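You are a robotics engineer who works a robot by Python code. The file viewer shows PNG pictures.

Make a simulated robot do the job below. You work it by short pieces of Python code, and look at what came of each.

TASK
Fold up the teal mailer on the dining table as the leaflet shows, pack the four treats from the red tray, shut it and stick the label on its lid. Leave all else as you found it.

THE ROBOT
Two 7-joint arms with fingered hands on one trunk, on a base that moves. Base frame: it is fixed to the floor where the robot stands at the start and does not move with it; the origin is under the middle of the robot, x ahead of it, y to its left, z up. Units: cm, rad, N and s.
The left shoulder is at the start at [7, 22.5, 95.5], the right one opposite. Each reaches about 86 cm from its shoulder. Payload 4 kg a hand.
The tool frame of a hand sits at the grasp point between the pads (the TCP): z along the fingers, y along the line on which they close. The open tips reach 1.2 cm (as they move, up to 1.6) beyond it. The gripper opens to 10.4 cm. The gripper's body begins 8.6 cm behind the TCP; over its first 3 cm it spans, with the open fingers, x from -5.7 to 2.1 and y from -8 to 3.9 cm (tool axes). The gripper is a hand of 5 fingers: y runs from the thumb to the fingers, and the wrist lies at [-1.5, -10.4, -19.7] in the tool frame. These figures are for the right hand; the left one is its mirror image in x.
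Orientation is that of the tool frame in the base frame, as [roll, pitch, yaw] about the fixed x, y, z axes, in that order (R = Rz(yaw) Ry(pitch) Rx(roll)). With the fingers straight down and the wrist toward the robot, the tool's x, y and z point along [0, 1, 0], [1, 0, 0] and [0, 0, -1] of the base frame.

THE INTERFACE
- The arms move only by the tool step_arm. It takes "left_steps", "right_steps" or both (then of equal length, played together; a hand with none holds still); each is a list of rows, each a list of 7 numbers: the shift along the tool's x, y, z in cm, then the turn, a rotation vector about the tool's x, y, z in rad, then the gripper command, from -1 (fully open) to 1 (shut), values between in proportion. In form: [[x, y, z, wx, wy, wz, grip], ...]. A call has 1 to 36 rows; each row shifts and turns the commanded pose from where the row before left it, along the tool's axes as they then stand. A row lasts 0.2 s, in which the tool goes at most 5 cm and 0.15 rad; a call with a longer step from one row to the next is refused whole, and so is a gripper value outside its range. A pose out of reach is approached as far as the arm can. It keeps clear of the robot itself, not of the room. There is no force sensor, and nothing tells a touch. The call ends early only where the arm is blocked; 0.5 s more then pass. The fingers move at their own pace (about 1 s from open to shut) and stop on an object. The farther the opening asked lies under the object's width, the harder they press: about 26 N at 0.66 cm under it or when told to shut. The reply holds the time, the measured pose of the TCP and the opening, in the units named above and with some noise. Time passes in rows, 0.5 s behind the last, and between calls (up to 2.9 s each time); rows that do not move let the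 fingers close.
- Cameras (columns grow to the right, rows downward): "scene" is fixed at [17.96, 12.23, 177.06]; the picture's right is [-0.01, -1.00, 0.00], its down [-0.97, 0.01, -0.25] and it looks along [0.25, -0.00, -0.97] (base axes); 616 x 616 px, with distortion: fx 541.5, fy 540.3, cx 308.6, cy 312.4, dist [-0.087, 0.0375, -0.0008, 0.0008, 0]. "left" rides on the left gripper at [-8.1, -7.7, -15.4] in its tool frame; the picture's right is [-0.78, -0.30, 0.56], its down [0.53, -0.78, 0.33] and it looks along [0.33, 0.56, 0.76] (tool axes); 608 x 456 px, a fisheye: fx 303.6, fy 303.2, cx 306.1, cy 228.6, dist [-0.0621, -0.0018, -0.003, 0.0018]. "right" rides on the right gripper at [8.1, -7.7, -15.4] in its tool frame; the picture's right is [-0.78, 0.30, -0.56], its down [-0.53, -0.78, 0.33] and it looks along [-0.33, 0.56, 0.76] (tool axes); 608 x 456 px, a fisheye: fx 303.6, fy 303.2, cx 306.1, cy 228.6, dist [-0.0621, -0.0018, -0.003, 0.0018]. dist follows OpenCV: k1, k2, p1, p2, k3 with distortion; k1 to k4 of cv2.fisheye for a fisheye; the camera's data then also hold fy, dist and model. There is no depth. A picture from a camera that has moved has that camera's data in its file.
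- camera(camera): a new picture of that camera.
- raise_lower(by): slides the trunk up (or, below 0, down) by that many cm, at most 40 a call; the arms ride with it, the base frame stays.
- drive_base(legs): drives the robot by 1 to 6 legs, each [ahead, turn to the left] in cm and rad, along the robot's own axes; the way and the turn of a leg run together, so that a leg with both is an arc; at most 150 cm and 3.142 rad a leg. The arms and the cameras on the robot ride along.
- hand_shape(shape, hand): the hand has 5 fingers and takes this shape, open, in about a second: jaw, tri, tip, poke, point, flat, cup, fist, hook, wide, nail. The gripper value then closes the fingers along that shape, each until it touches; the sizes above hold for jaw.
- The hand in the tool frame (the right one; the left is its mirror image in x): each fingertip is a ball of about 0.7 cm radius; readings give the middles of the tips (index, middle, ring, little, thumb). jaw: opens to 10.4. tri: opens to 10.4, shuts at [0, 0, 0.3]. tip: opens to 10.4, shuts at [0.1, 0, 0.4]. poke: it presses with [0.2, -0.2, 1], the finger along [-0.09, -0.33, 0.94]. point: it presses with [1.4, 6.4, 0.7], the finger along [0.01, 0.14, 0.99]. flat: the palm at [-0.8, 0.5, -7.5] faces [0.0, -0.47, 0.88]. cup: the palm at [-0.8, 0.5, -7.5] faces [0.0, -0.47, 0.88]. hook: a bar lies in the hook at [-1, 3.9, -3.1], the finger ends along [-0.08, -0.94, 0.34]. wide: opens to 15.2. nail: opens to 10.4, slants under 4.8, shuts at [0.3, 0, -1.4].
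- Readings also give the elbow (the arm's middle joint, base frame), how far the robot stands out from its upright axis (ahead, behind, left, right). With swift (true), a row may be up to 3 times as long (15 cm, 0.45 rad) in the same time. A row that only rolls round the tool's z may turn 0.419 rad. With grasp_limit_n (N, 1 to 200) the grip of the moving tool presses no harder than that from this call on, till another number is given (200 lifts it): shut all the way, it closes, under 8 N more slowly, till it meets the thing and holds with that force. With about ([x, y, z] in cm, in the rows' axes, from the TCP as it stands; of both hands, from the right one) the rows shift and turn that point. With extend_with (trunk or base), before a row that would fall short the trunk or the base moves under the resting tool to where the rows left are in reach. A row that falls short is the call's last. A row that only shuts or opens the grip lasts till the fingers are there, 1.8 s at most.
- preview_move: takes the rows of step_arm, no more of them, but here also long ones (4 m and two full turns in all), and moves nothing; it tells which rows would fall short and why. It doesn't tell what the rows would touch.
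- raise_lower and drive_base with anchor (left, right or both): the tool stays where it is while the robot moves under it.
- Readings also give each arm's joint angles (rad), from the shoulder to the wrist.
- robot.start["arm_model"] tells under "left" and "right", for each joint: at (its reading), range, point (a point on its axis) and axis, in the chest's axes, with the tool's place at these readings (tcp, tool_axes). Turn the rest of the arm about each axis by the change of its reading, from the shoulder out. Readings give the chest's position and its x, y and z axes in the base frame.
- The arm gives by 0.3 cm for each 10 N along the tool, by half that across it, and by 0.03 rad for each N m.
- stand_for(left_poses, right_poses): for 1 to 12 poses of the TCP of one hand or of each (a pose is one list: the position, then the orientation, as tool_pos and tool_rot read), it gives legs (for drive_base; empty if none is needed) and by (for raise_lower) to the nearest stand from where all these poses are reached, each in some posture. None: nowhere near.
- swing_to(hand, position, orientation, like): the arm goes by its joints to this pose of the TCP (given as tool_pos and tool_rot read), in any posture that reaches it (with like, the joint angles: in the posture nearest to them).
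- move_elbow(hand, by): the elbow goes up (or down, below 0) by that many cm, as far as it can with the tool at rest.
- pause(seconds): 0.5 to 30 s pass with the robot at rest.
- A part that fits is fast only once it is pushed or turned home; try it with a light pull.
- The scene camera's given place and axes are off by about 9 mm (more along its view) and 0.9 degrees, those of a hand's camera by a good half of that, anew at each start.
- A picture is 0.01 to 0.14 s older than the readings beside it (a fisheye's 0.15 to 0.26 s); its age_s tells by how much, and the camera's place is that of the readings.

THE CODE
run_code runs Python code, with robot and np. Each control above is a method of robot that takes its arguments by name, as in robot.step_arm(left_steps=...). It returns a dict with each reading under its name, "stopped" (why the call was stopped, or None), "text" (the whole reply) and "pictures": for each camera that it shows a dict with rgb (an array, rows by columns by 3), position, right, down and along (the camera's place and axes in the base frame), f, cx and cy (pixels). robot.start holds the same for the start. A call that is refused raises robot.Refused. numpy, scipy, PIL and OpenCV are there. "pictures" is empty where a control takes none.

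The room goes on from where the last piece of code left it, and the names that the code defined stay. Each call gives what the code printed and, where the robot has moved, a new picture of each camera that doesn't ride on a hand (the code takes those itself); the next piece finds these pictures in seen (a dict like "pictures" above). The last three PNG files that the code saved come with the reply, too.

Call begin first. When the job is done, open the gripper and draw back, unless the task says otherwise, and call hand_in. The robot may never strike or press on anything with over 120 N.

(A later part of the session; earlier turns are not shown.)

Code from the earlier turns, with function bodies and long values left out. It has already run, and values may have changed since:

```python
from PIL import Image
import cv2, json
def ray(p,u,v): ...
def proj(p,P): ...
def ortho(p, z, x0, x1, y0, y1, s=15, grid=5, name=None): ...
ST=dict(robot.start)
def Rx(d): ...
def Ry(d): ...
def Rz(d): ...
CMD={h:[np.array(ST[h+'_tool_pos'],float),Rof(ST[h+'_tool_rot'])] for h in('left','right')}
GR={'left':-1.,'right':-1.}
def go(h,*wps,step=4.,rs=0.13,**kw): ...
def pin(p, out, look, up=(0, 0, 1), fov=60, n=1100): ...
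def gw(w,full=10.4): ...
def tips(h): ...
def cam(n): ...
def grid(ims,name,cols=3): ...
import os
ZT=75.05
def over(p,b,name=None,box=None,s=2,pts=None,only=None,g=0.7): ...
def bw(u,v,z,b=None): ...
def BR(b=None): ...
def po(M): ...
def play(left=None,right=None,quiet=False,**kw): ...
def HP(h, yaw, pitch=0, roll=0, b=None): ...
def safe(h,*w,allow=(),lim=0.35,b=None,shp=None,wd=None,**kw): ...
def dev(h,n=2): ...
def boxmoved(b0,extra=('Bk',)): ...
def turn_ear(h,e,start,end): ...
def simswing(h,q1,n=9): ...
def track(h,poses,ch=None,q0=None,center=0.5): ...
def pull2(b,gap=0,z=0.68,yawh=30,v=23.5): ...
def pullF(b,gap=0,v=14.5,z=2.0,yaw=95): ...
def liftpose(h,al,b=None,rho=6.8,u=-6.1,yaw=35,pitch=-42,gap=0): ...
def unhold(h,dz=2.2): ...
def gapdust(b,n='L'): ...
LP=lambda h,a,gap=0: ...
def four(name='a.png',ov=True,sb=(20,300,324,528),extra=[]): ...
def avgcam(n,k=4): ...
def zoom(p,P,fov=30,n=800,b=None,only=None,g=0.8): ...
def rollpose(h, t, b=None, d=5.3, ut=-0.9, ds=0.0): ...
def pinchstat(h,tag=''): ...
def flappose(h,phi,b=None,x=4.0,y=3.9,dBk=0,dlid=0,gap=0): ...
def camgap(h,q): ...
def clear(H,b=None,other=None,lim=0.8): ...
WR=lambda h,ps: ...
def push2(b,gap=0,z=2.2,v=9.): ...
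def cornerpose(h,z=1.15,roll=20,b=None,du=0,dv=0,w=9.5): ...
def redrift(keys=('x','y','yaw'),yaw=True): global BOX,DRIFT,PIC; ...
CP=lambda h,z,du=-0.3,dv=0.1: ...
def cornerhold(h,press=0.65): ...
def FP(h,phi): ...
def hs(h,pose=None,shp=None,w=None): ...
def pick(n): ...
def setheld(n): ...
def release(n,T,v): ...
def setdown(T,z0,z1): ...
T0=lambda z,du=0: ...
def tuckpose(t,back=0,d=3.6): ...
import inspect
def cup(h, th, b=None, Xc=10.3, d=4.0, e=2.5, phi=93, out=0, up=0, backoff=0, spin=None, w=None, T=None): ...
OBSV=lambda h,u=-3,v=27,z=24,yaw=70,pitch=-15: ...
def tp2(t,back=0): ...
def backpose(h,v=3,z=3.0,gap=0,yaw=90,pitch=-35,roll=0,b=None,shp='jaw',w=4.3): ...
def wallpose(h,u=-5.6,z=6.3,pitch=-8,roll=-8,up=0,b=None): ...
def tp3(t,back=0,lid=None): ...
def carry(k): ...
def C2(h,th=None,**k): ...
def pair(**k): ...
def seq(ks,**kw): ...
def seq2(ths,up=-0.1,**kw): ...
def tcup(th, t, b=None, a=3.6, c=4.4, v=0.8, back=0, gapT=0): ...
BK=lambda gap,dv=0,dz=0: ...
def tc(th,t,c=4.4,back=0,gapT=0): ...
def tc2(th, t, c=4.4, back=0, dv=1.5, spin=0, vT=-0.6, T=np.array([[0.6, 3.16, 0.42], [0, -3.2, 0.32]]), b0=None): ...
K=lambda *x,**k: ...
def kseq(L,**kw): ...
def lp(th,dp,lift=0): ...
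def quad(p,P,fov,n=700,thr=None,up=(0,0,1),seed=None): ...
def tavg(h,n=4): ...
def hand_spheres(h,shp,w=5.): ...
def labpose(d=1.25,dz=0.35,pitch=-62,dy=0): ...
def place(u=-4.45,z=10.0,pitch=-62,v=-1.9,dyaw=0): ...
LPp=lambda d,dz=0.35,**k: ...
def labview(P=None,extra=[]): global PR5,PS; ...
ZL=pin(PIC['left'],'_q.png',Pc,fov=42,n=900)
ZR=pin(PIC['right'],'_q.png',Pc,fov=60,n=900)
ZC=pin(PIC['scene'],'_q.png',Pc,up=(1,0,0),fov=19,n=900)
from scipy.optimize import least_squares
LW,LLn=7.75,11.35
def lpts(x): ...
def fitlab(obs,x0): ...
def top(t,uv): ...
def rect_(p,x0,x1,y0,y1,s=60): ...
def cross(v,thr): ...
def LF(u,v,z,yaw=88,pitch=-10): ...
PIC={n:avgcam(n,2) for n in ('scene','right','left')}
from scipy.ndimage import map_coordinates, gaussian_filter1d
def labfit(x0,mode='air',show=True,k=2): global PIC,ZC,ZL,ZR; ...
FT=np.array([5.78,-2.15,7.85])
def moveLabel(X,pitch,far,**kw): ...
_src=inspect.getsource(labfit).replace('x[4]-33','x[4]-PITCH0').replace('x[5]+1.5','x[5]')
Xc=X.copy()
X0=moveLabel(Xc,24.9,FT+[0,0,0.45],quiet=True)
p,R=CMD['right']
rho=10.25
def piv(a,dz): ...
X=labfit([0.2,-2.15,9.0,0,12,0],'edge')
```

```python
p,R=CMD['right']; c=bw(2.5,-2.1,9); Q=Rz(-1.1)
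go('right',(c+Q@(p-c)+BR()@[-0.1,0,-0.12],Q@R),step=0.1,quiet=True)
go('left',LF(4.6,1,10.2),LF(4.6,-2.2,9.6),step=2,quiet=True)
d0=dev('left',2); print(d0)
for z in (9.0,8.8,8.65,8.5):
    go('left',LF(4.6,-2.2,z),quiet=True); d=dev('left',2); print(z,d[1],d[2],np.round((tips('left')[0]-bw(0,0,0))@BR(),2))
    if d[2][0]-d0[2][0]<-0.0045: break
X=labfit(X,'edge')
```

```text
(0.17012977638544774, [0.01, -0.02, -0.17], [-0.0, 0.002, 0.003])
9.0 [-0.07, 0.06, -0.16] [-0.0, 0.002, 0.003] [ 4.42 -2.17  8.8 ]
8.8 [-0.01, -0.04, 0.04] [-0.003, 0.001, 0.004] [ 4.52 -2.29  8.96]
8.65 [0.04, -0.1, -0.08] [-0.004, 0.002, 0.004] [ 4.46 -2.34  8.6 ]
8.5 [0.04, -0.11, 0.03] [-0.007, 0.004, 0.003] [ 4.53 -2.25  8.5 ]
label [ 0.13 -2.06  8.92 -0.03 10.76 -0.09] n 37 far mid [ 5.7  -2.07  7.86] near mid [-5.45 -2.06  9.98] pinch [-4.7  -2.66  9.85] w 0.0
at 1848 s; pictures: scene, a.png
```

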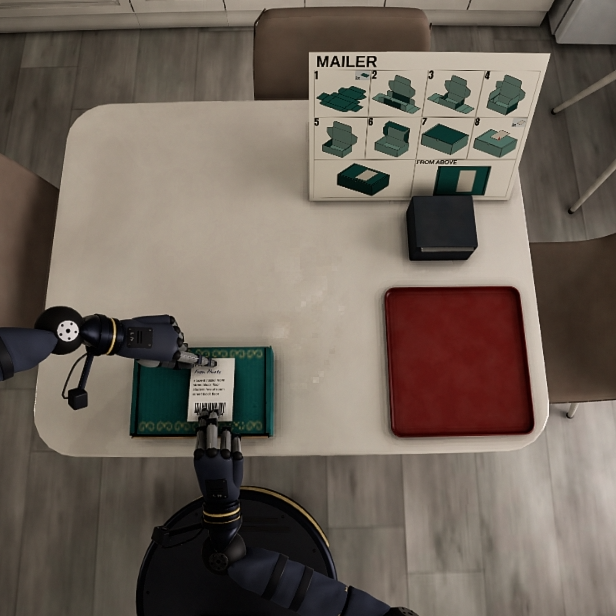

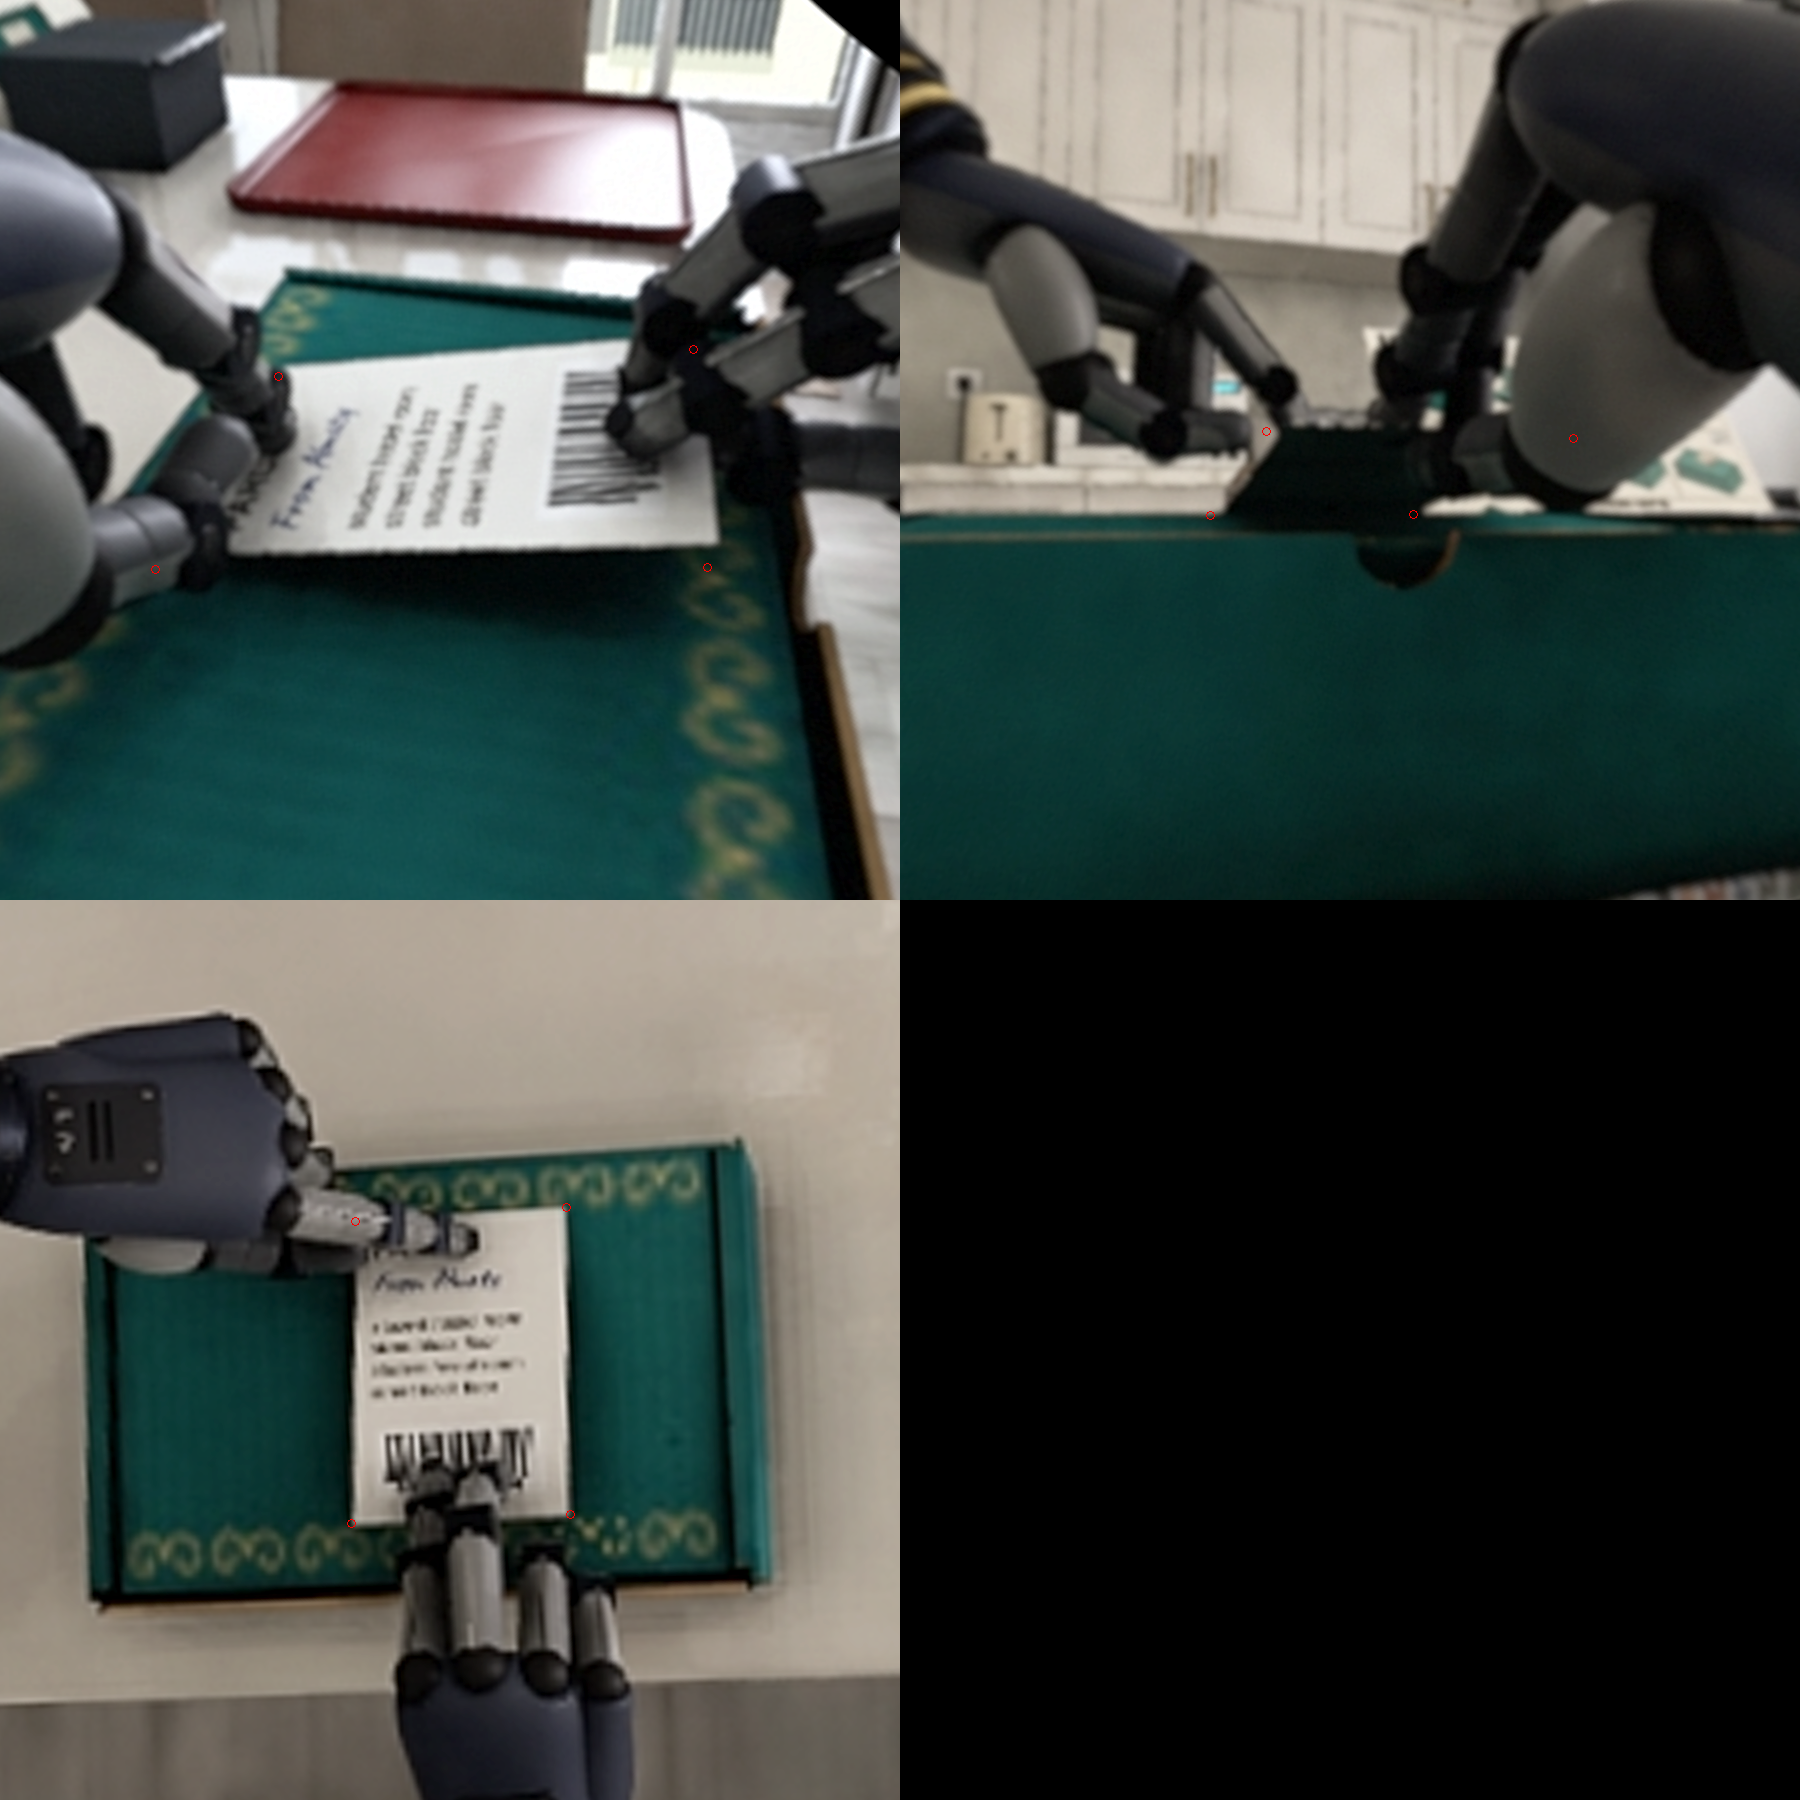

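```python
p,R=CMD['right']; g=gw(0.8); U=BR()@[1,0,0]
play(right=[(p+[0,0,0.1],R,g),(p+[0,0,0.25],R,g),(p+[0,0,0.3],R,g),(p+[0,0,0.3],R,g)],grasp_limit_n=200)
print(np.round((tips('right')[[0,1,4]]-bw(0,0,0))@BR(),2))
I0=zoom(cam('left'),bw(0,-2,9),55,900)
play(right=[(p+[0,0,0.3+0.04*k]-U*k,R,g) for k in (0.3,0.6,0.9,1.2,1.5,1.9,2.4,3,4)])
X=labfit([0.1,-2.1,7.8,0,0,0],'flat',show=False)
grid([I0]+[over(Z,None,s=1,g=1.1,pts=list(lpts(X).values())) for Z in (ZL,ZR,ZC)],'a.png',2)
```

```text
right pos [23.76 28.16 85.4 ] err [ 0.04 -0.02 -0.04] rerr [0.008, -0.004, -0.005] w 0.81 q [-0.02  0.37 -1.13  1.95 -1.71 -1.11  1.69] elb [-10.67  -3.42  84.29]
[[-4.3  -1.72 10.96]
 [-4.36 -3.59 11.02]
 [-5.24 -2.62  9.05]]
right pos [19.97 27.95 85.61] err [ 0.25 -0.11  0.01] rerr [0.008, -0.006, -0.004] w 0.83 q [-0.09  0.39 -1.18  2.   -1.79 -1.16  1.68] elb [-12.7   -3.92  84.36]
label [-0.04 -2.01  7.8   0.91 -0.81 -0.01] n 39 far mid [ 5.64 -1.92  7.88] near mid [-5.71 -2.1   7.72] pinch [-8.36 -2.75 10.38] w 0.83
at 1852 s; pictures: scene, a.png
```

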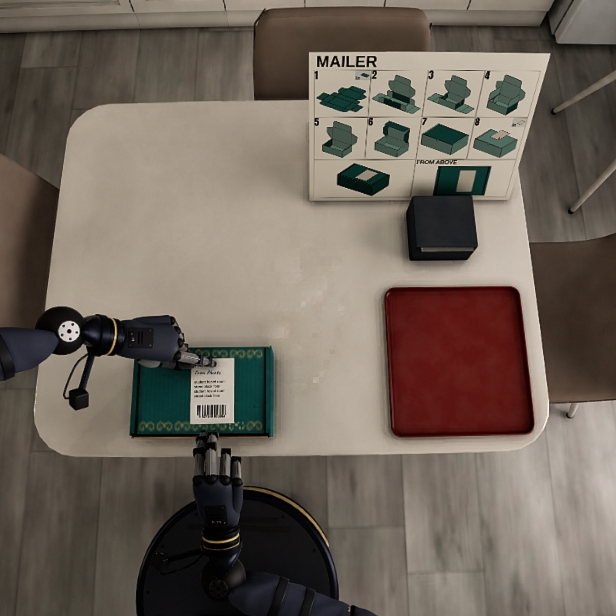

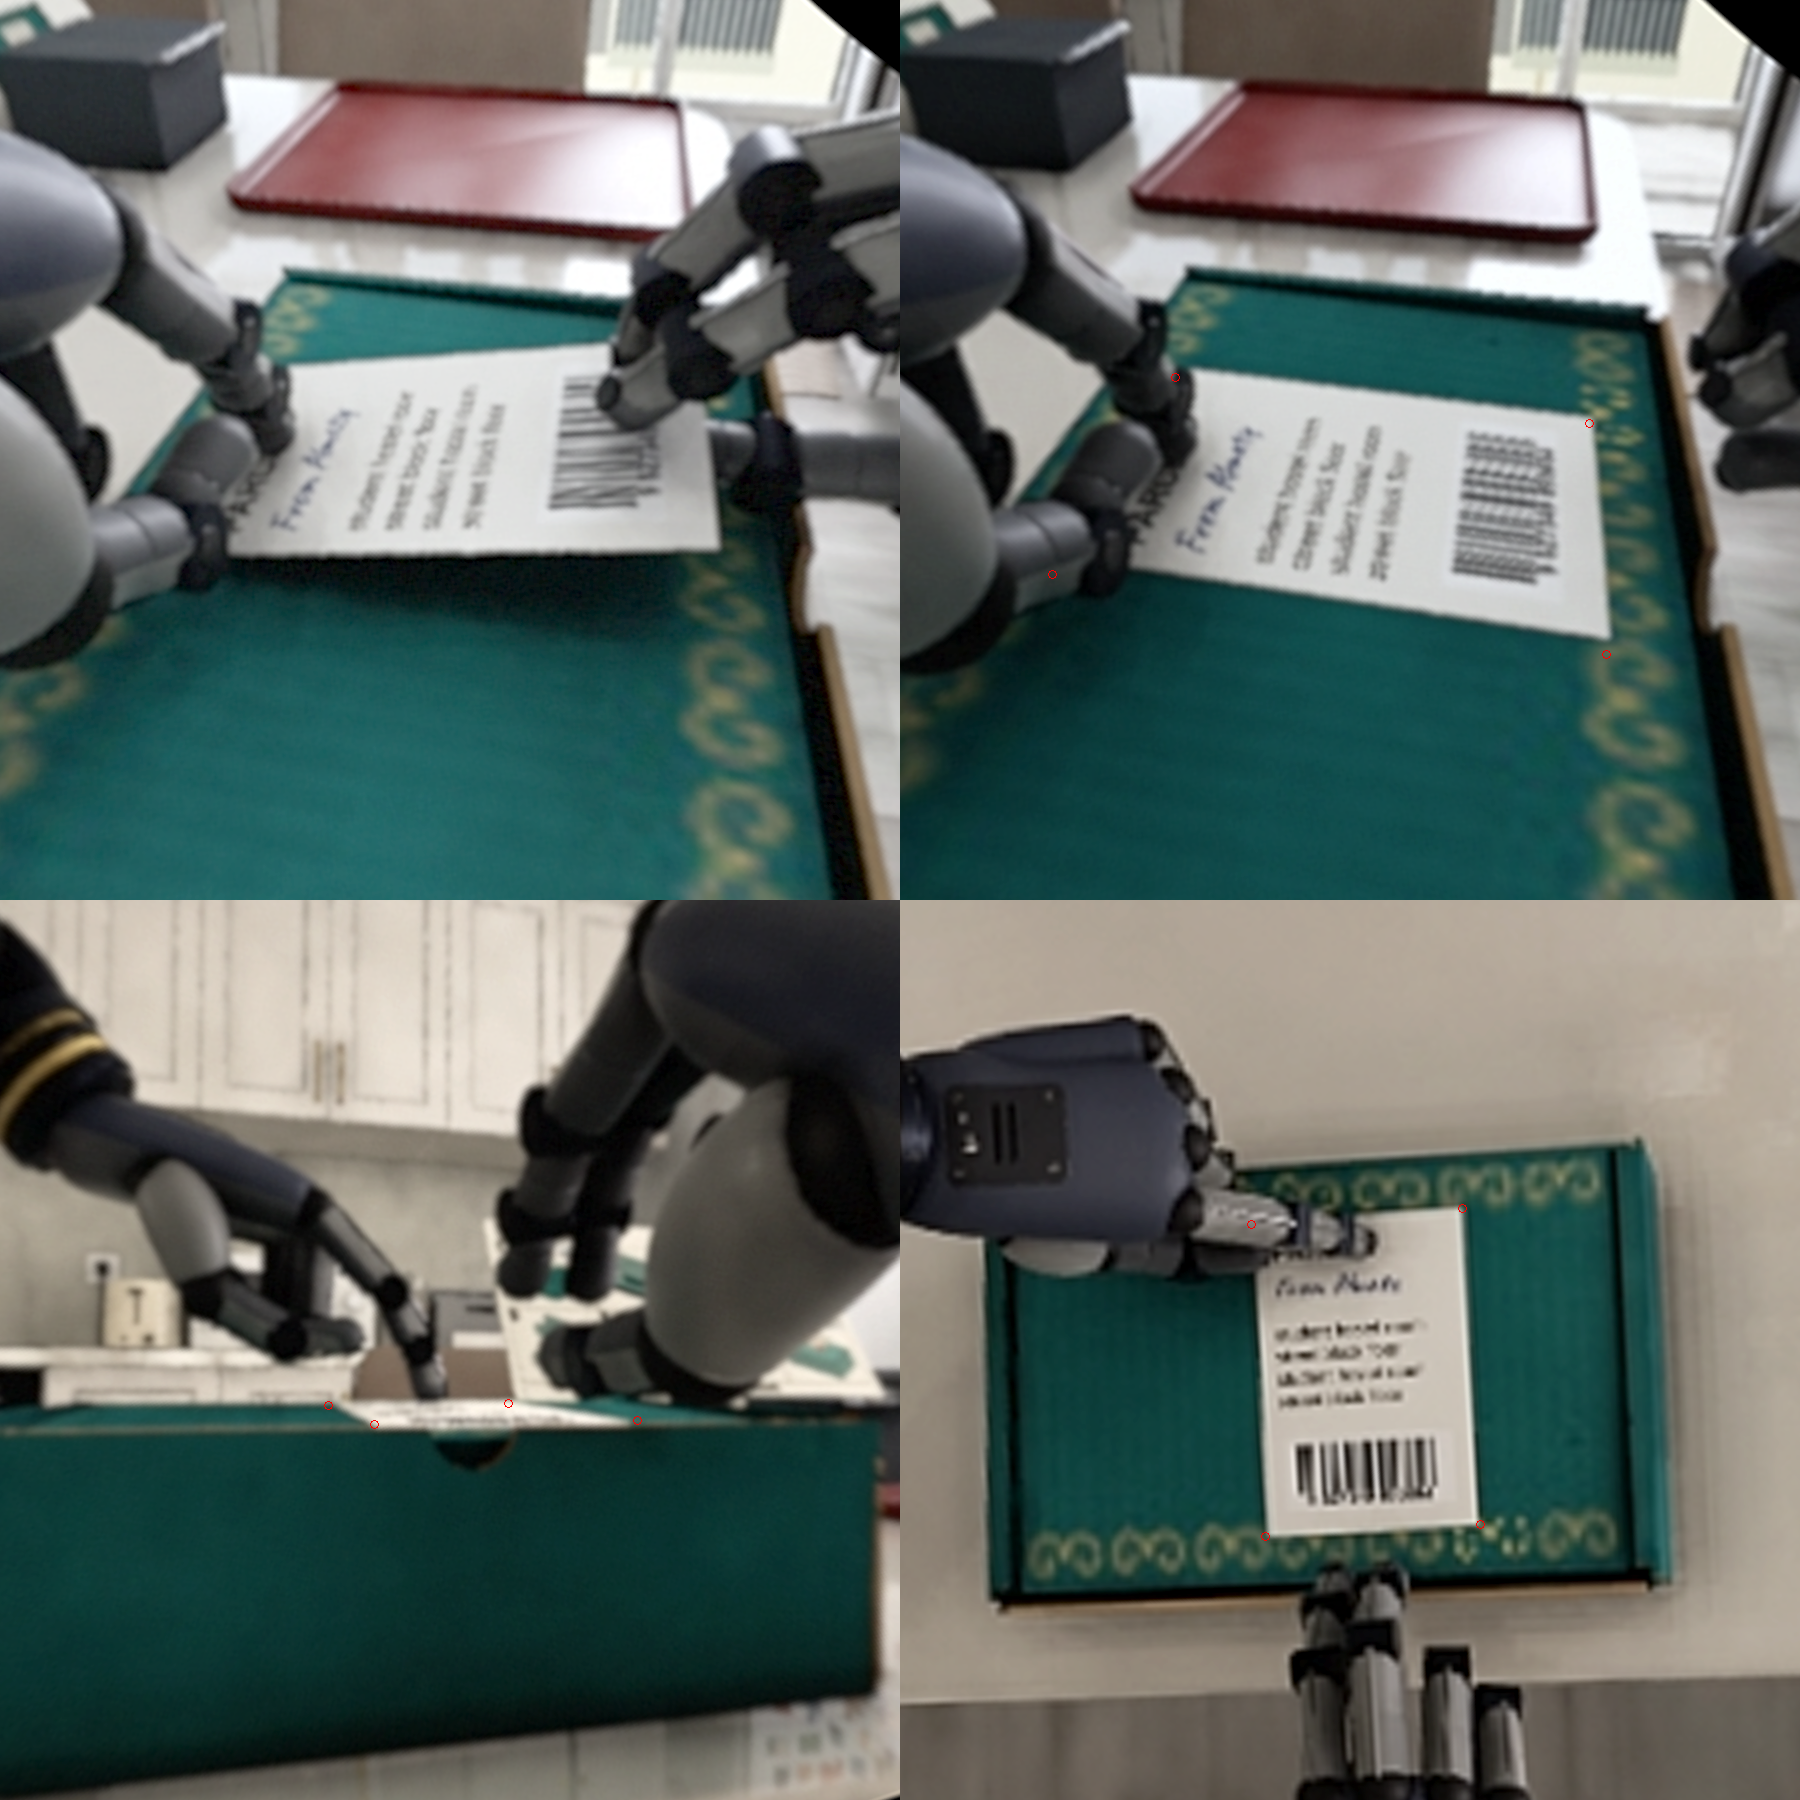

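```python
p,R=CMD['right']; safe('right',(p-U*2+[0,0,1.5],None),(bw(-8,-16,15),HP('right',15,-55)),quiet=True)
def pressat(u,v,depth=0.5,hold=5):
    zc=8.52-(4.2-u)*0.018
    g=GR['left']; P=lambda z:(*LF(u,v,z),g)
    go('left',(CMD['left'][0]+[0,0,1.1],None),LF(u,v,zc+0.7),step=2.0,quiet=True)
    play(left=[P(zc+0.3),P(zc),P(zc-depth/2),P(zc-depth)]+[P(zc-depth)]*hold,quiet=True); d=dev('left',1)
    print((u,v),d[1],d[2],np.round((tips('left')[0]-bw(0,0,0))@BR(),2))
play(left=[(*LF(4.6,-2.2,z),GR['left']) for z in (8.3,8.1,8.05,8.05,8.05,8.05,8.05)],quiet=True); print(dev('left',1))
for u,v in ((0,-2.05),(-4.3,-2.05)): pressat(u,v,0.55)
X=labfit(X,'flat')
```

```text
(0.19248344520612373, [0.03, 0.03, 0.19], [-0.012, -0.001, 0.002])
(0, -2.05) [-0.07, 0.02, 0.14] [-0.015, -0.0, 0.004] [-0.19 -2.07  8.17]
(-4.3, -2.05) [0.02, -0.06, 0.18] [-0.012, 0.002, 0.003] [-4.36 -2.25  8.07]
label [-0.03 -2.02  7.8   0.86 -0.81 -0.01] n 42 far mid [ 5.65 -1.93  7.88] near mid [-5.7  -2.1   7.72] pinch [ -7.48 -15.96  14.62] w 0.83
at 1863 s; pictures: scene, a.png
```

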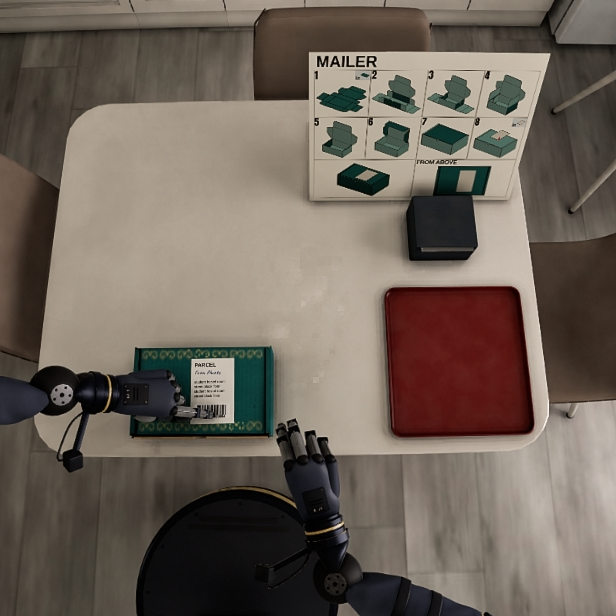

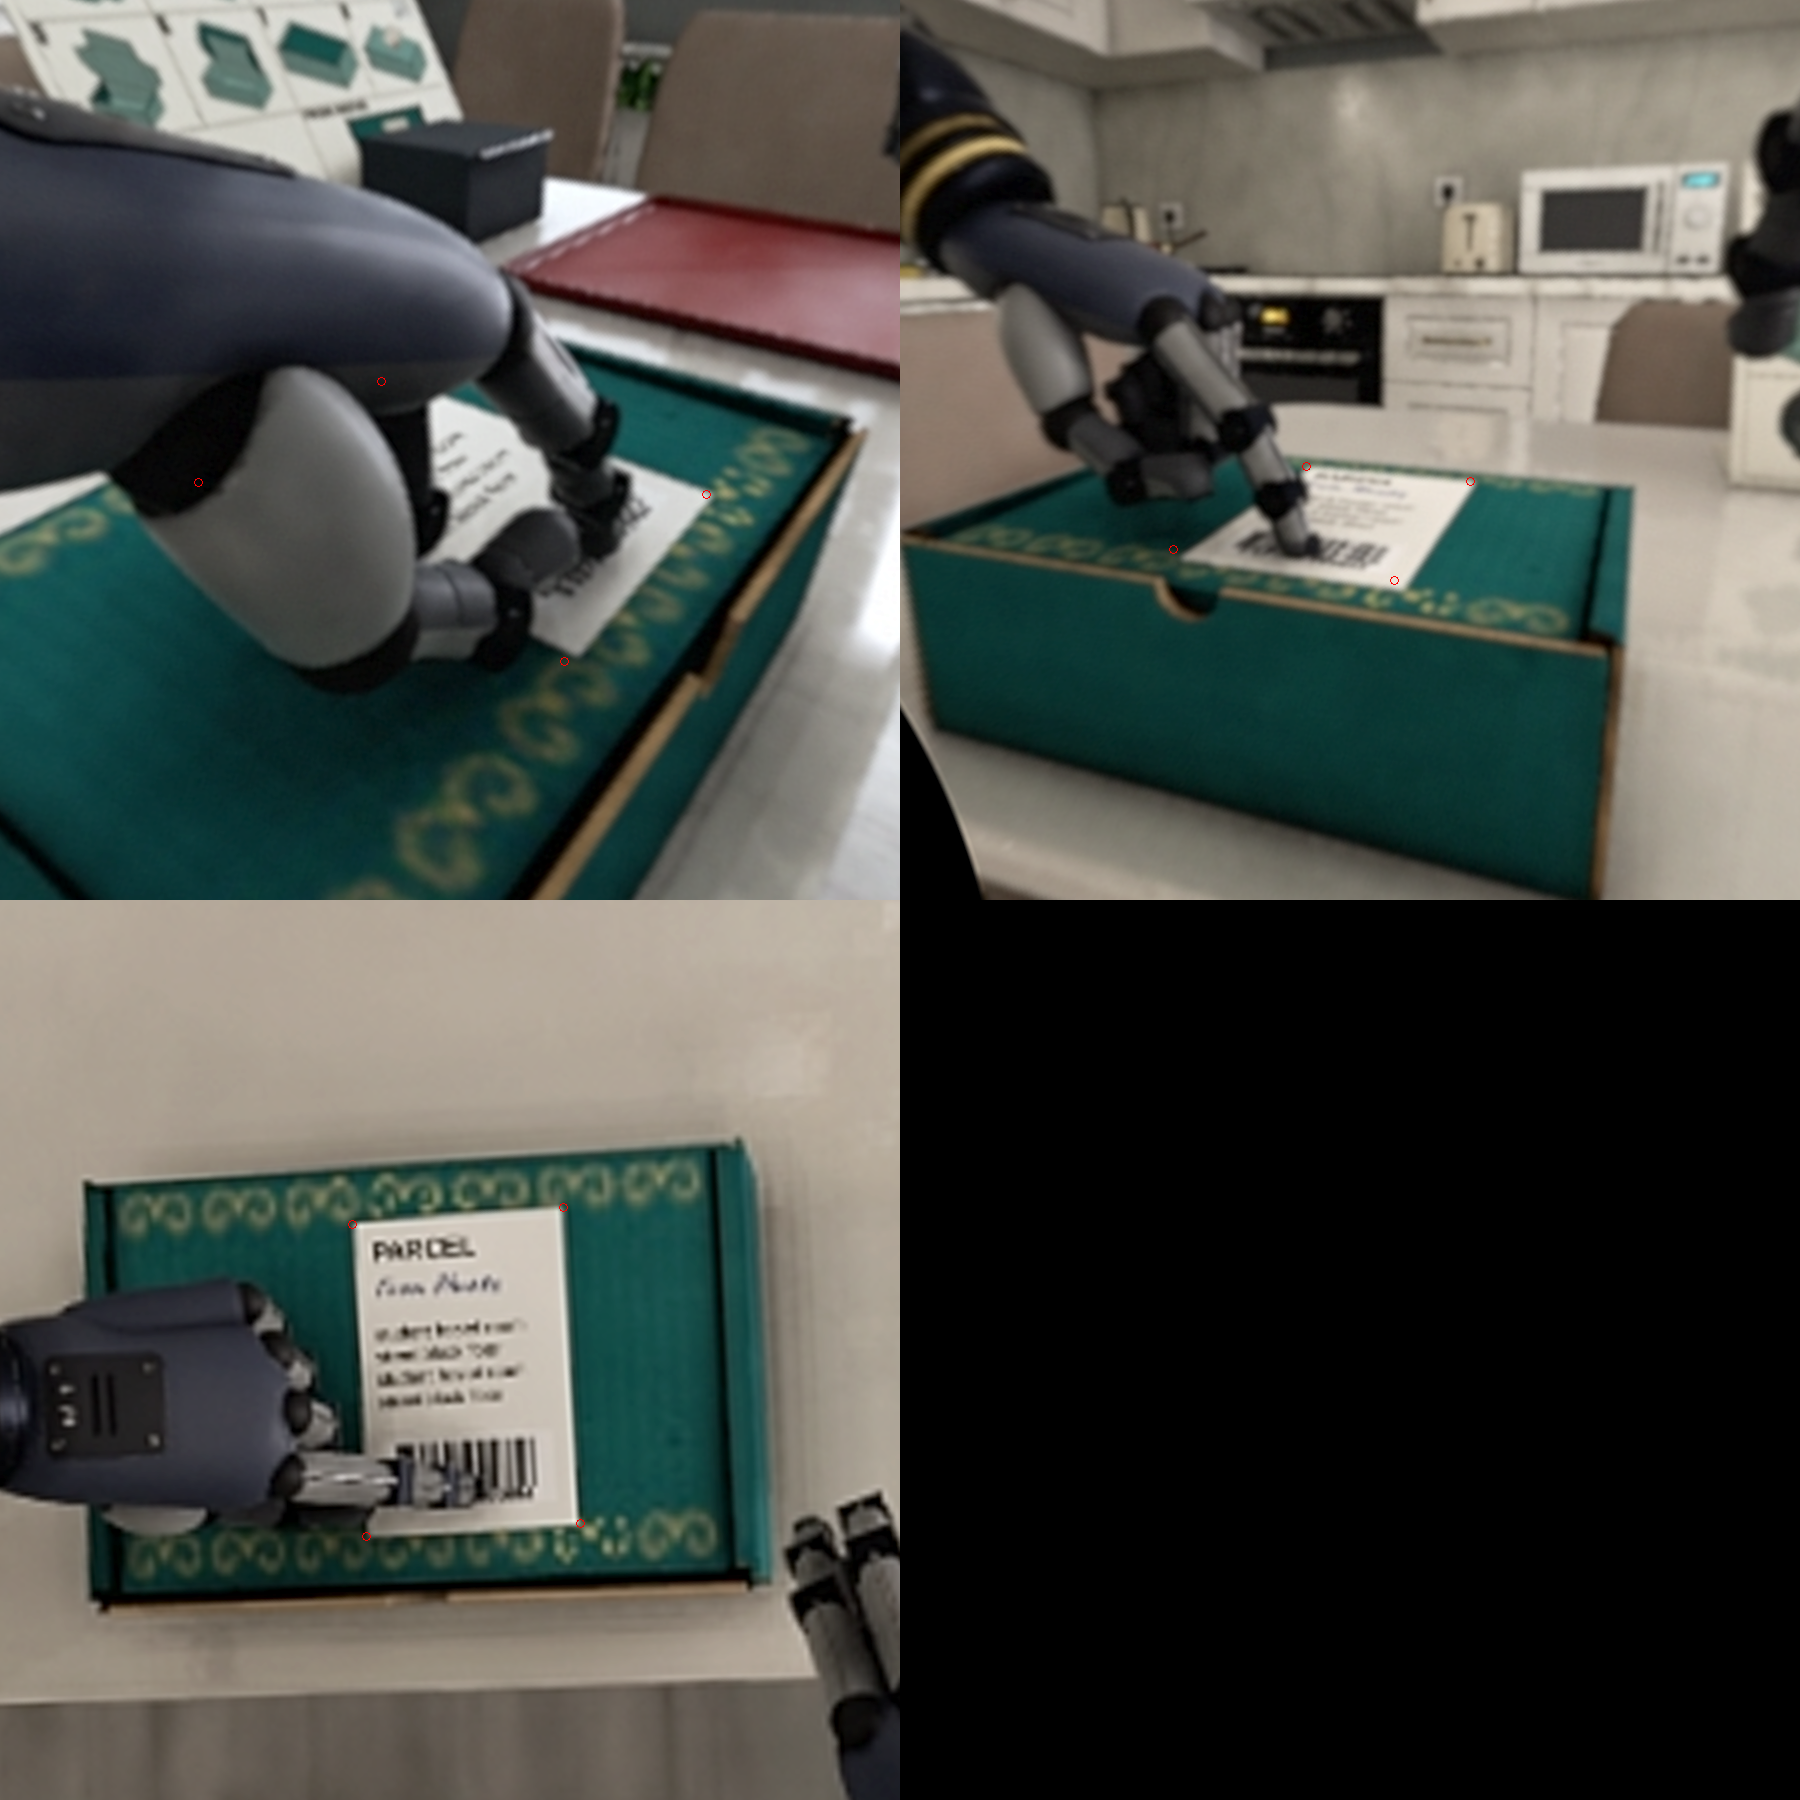

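```python
for u,v in ((-4.6,0.8),(-4.6,-4.9),(-2.2,-3.5),(0,-4.9),(2.2,-3.5),(4.6,-4.8),(4.6,0.9),(2.2,-0.6),(0,0.8),(-2.2,-0.6),(0,-2.05)): pressat(u,v,0.6 if (u,v)!=(0,-2.05) else 0.8,hold=4)
go('left',LF(0,-2.05,9.6),step=0.6,quiet=True)
X=labfit(X,'flat')
```

```text
(-4.6, 0.8) [0.03, 0.15, 0.16] [-0.011, -0.001, 0.004] [-4.68  0.92  8.06]
(-4.6, -4.9) [0.08, -0.06, 0.12] [-0.013, 0.0, 0.003] [-4.58 -5.01  8.07]
(-2.2, -3.5) [-0.18, 0.01, 0.25] [-0.015, 0.001, 0.003] [-2.43 -3.48  8.18]
(0, -4.9) [0.05, 0.06, 0.15] [-0.015, -0.0, 0.006] [-0.03 -4.86  8.14]
(2.2, -3.5) [0.12, 0.04, 0.33] [-0.017, -0.001, 0.004] [ 2.17 -3.57  8.25]
(4.6, -4.8) [0.13, 0.01, 0.23] [-0.015, -0.0, 0.007] [ 4.64 -4.92  8.41]
(4.6, 0.9) [0.08, 0.04, 0.32] [-0.019, 0.001, 0.003] [4.57 0.93 8.33]
(2.2, -0.6) [0.04, 0.02, 0.23] [-0.021, -0.001, 0.005] [ 2.16 -0.73  8.29]
(0, 0.8) [0.17, -0.05, 0.12] [-0.018, 0.002, 0.003] [0.03 0.76 8.13]
(-2.2, -0.6) [0.04, -0.21, 0.11] [-0.018, 0.002, 0.005] [-2.28 -0.77  8.13]
(0, -2.05) [-0.11, -0.16, 0.26] [-0.024, 0.0, 0.004] [-0.25 -2.31  8.19]
label [-0.03 -2.02  7.8   0.76 -0.81 -0.01] n 42 far mid [ 5.65 -1.95  7.88] near mid [-5.7  -2.1   7.72] pinch [ -7.33 -15.88  14.76] w 0.83
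at 1904 s; pictures: scene, a.png
```

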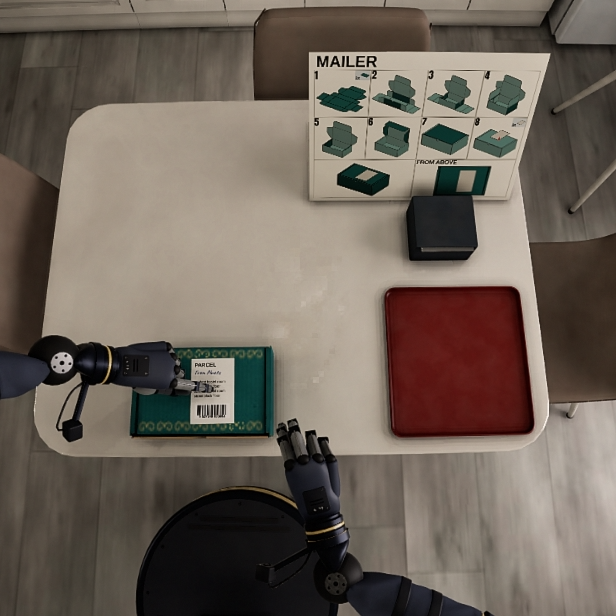

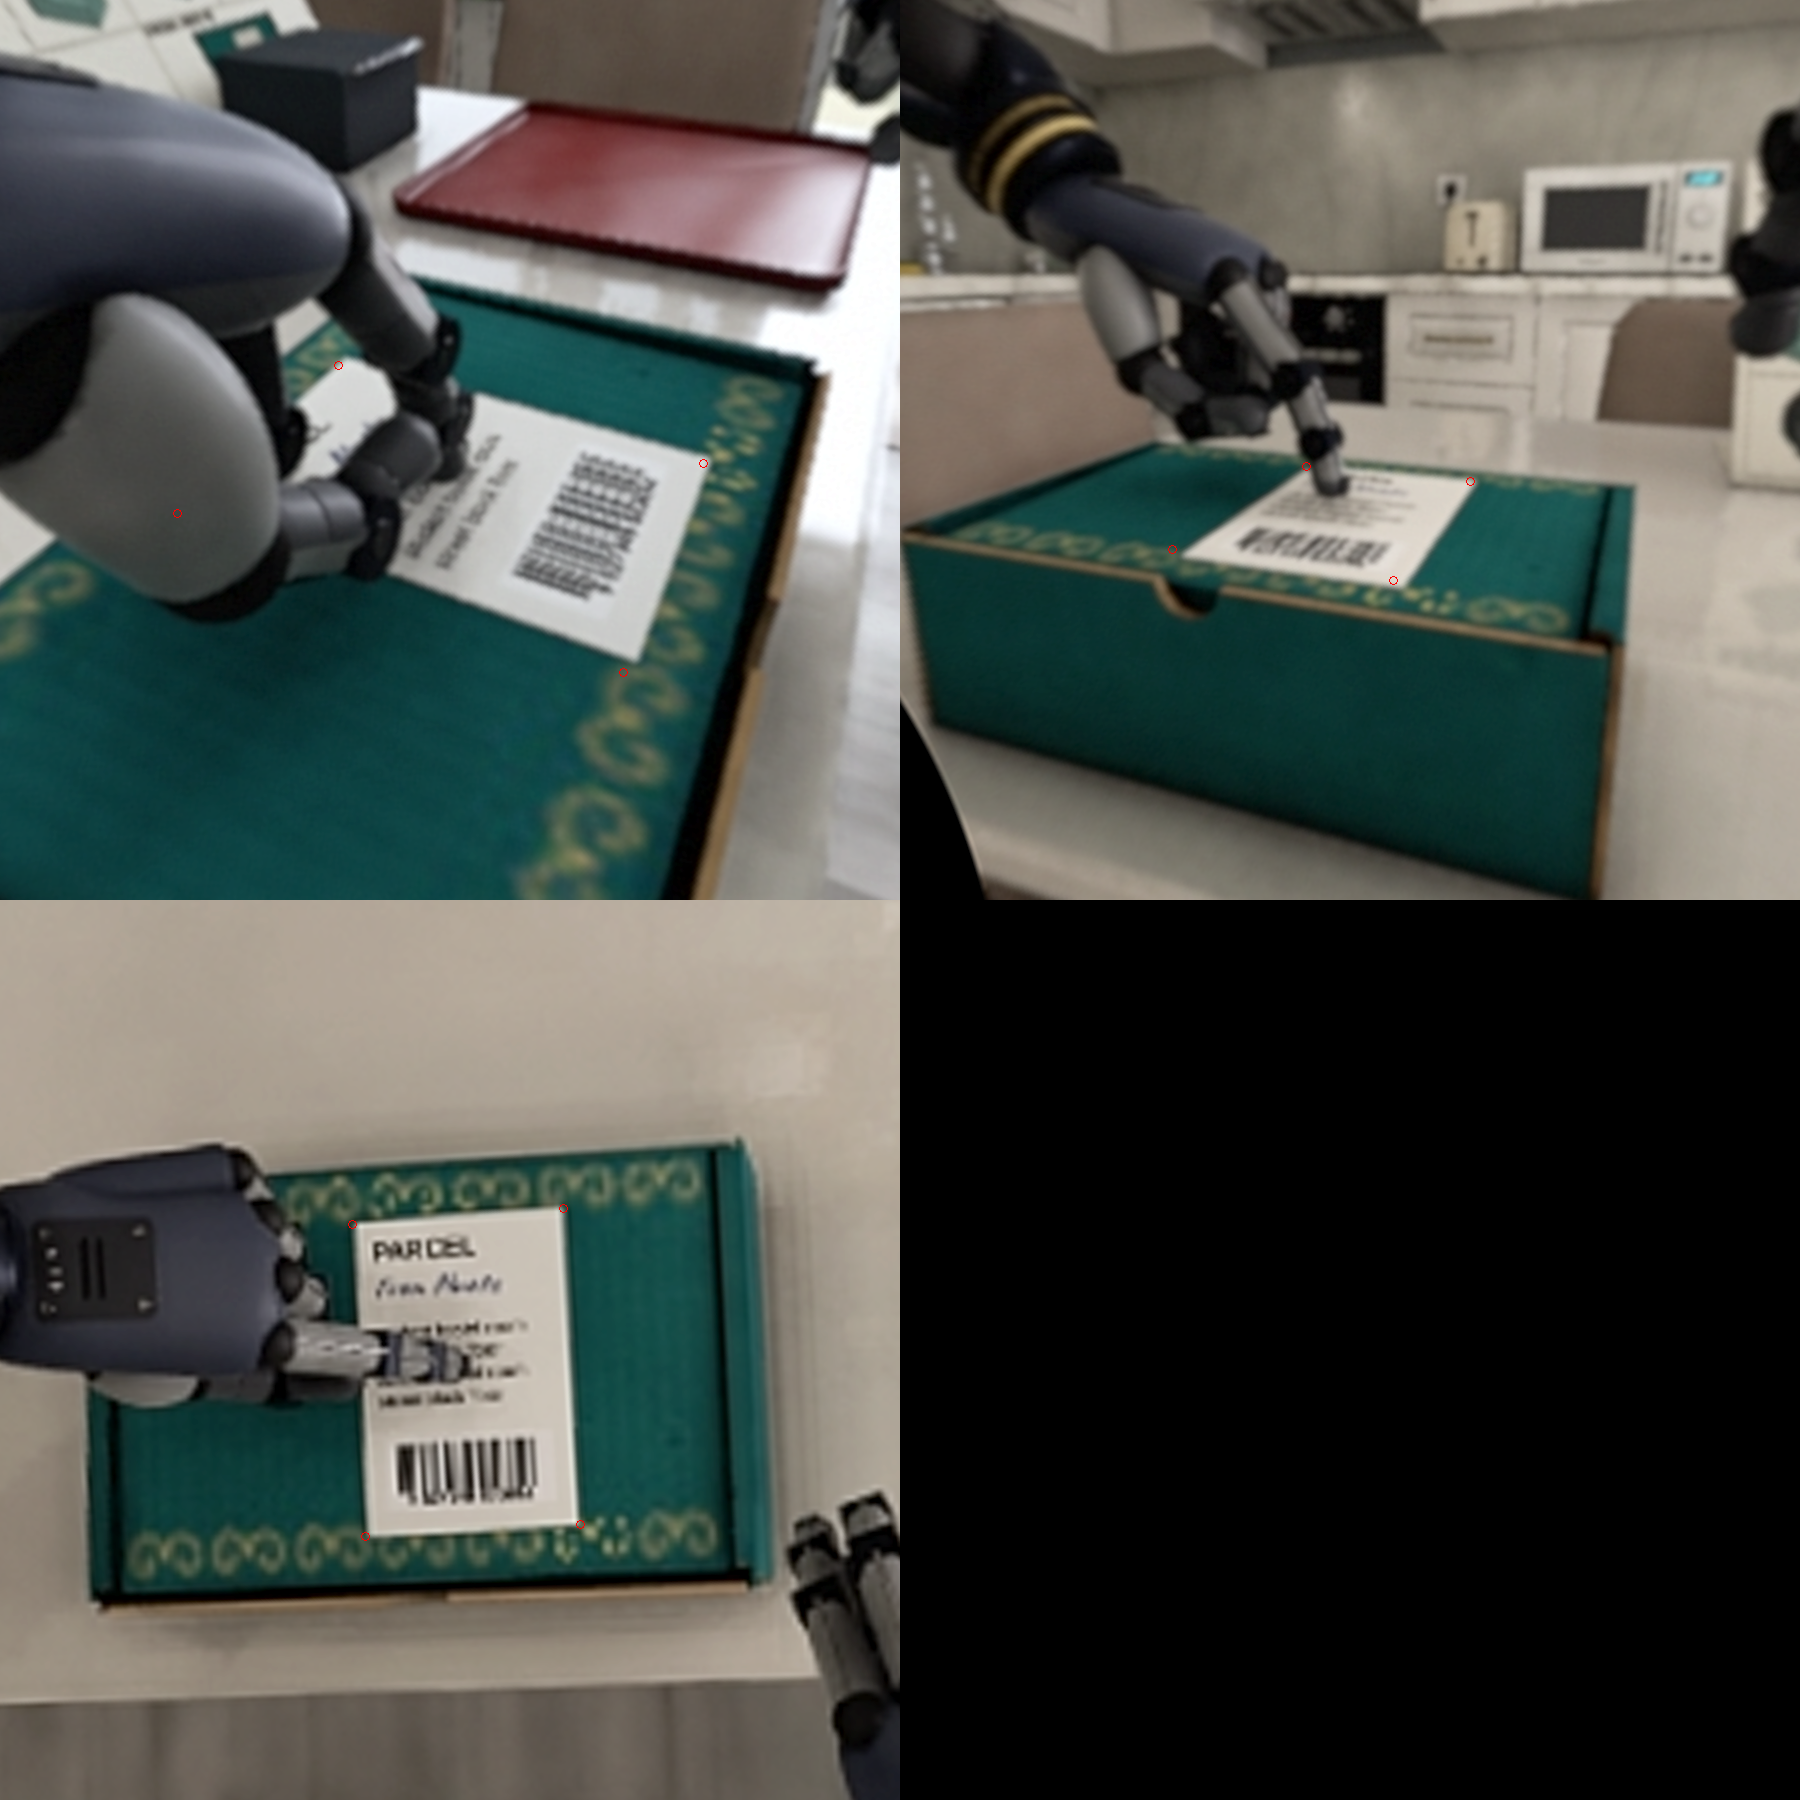

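```python
def lidref():
    ps=avgcam('scene',4); return np.array(ortho(ps,ZT+7.8,17,41,15,46,s=30,grid=0)).astype(np.float32)
def shift(A,B,box):
    y0,y1,x0,x1=box; a=A[y0:y1,x0:x1,0]; m=20; r=cv2.matchTemplate(B[max(0,y0-m*2):y1+m*2,max(0,x0-m*2):x1+m*2,0],a,cv2.TM_CCOEFF_NORMED); j,i=np.unravel_index(r.argmax(),r.shape)
    return round(-(j-min(y0,m*2))/30,2),round(-(i-min(x0,m*2))/30,2),round(float(r.max()),2)
go('left',LF(0,12,13),quiet=True); A0=lidref()
go('left',LF(0,-1.0,9.6),quiet=True); g=GR['left']
play(left=[(*LF(0,-1.0,z),g) for z in (8.9,8.5,8.3,8.22,8.22)],quiet=True); print(dev('left',1))
play(left=[(*LF(u,-1.0,8.22),g) for u in (0.1,0.2,0.3,0.4,0.5,0.6,0.7)],quiet=True); print(dev('left',1))
go('left',LF(0.7,-1.0,9.6),step=0.5,quiet=True); go('left',LF(0,12,13),quiet=True); A1=lidref()
px=lambda u,v:(int((41-bw(u,v,0)[0])*30),int((46-bw(u,v,0)[1])*30))
bx=lambda u1,v1,u0,v0:(px(u1,v1)[0],px(u0,v0)[0],px(u1,v1)[1],px(u0,v0)[1])
print('label moved',shift(A0,A1,bx(4.8,0.8,-4.8,-5)),'box moved',shift(A0,A1,bx(9,-7.5,-9,-13.5)))
grid([Image.fromarray(a.astype(np.uint8)) for a in (A0,A1)],'a.png',2)
```

```text
(0.11979255328060599, [-0.03, 0.12, 0.01], [-0.007, 0.002, 0.004])
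(0.1933115643943849, [-0.04, -0.08, -0.17], [-0.009, 0.001, -0.003])
label moved (np.float64(0.0), np.float64(0.0), 1.0) box moved (np.float64(0.0), np.float64(0.0), 1.0)
at 1914 s; pictures: scene, a.png
```

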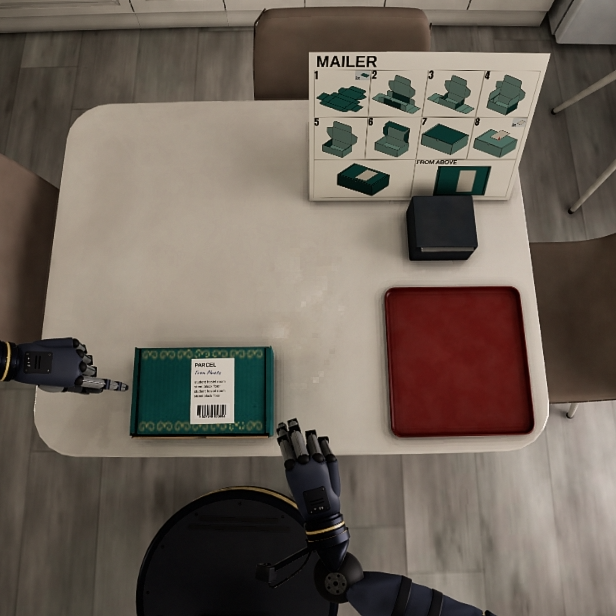

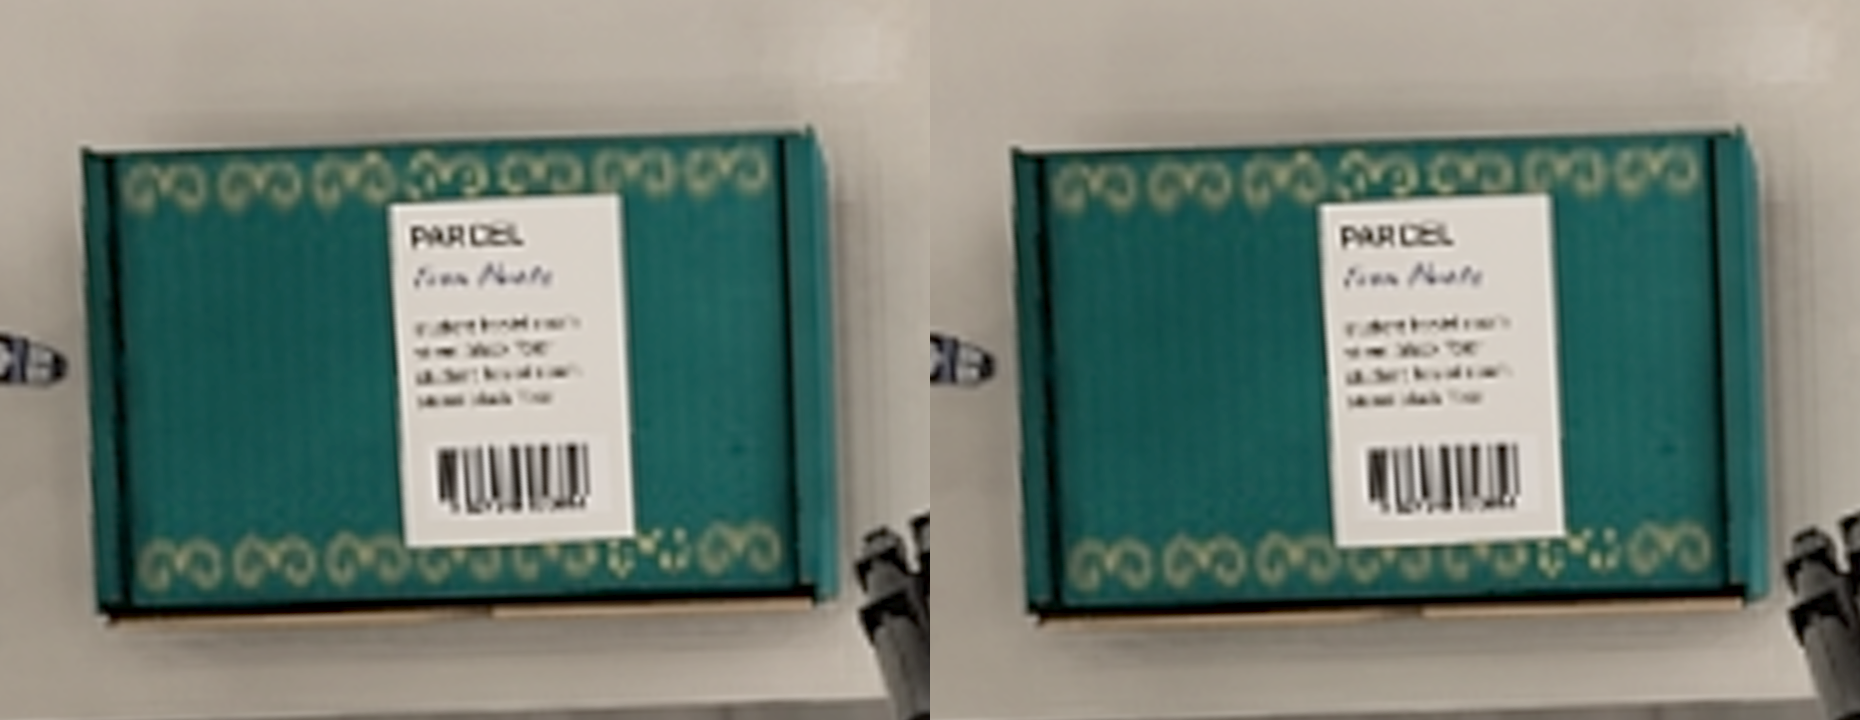

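```python
go('left',LF(-1,-1.0,9.6),quiet=True); g=GR['left']
play(left=[(*LF(-1,-1.0,z),g) for z in (8.9,8.5,8.3,8.15,8.15)],quiet=True); print(dev('left',1),ST['left_fingertips'][0])
play(left=[(*LF(u,-1.0,8.15+0.018*(u+1)),g) for u in np.arange(-0.8,0.21,0.2)],quiet=True); print(dev('left',1),ST['left_fingertips'][0])
Am=lidref(); print('label',shift(A0,Am,bx(-2,0.5,-5.2,-5.5)),'box',shift(A0,Am,bx(9,-7.5,-9,-13.5)))
rel=np.array(shift(A0,Am,bx(-2,0.5,-5.2,-5.5))[:2])-shift(A0,Am,bx(9,-7.5,-9,-13.5))[:2]
if np.abs(rel).max()<0.25:
    play(left=[(*LF(u,-1.0,8.15+0.018*(u+1)),g) for u in np.arange(0.4,1.21,0.2)],quiet=True); print(dev('left',1),ST['left_fingertips'][0])
go('left',(CMD['left'][0]+[0,0,1.4],None),step=0.5,quiet=True); go('left',LF(0,12,13),quiet=True); A1=lidref()
print('label moved',shift(A0,A1,bx(4.8,0.8,-4.8,-5)),'box moved',shift(A0,A1,bx(9,-7.5,-9,-13.5)))
grid([Image.fromarray(a.astype(np.uint8)) for a in (A0,Am,A1)],'a.png',2)
```

```text
(0.09377088808751256, [0.01, -0.05, 0.08], [-0.009, 0.0, 0.002]) [-1.38, 6.34, -0.01]
(0.1466150341298293, [-0.14, -0.04, 0.02], [-0.009, 0.002, -0.002]) [-1.41, 6.28, -0.06]
label (np.float64(0.0), np.float64(0.0), 1.0) box (np.float64(0.0), np.float64(0.0), 1.0)
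(0.16647598855788584, [-0.01, -0.16, 0.04], [-0.011, 0.003, -0.003]) [-1.41, 6.28, -0.06]
label moved (np.float64(0.0), np.float64(0.0), 1.0) box moved (np.float64(0.0), np.float64(0.0), 1.0)
at 1924 s; pictures: scene, a.png
```

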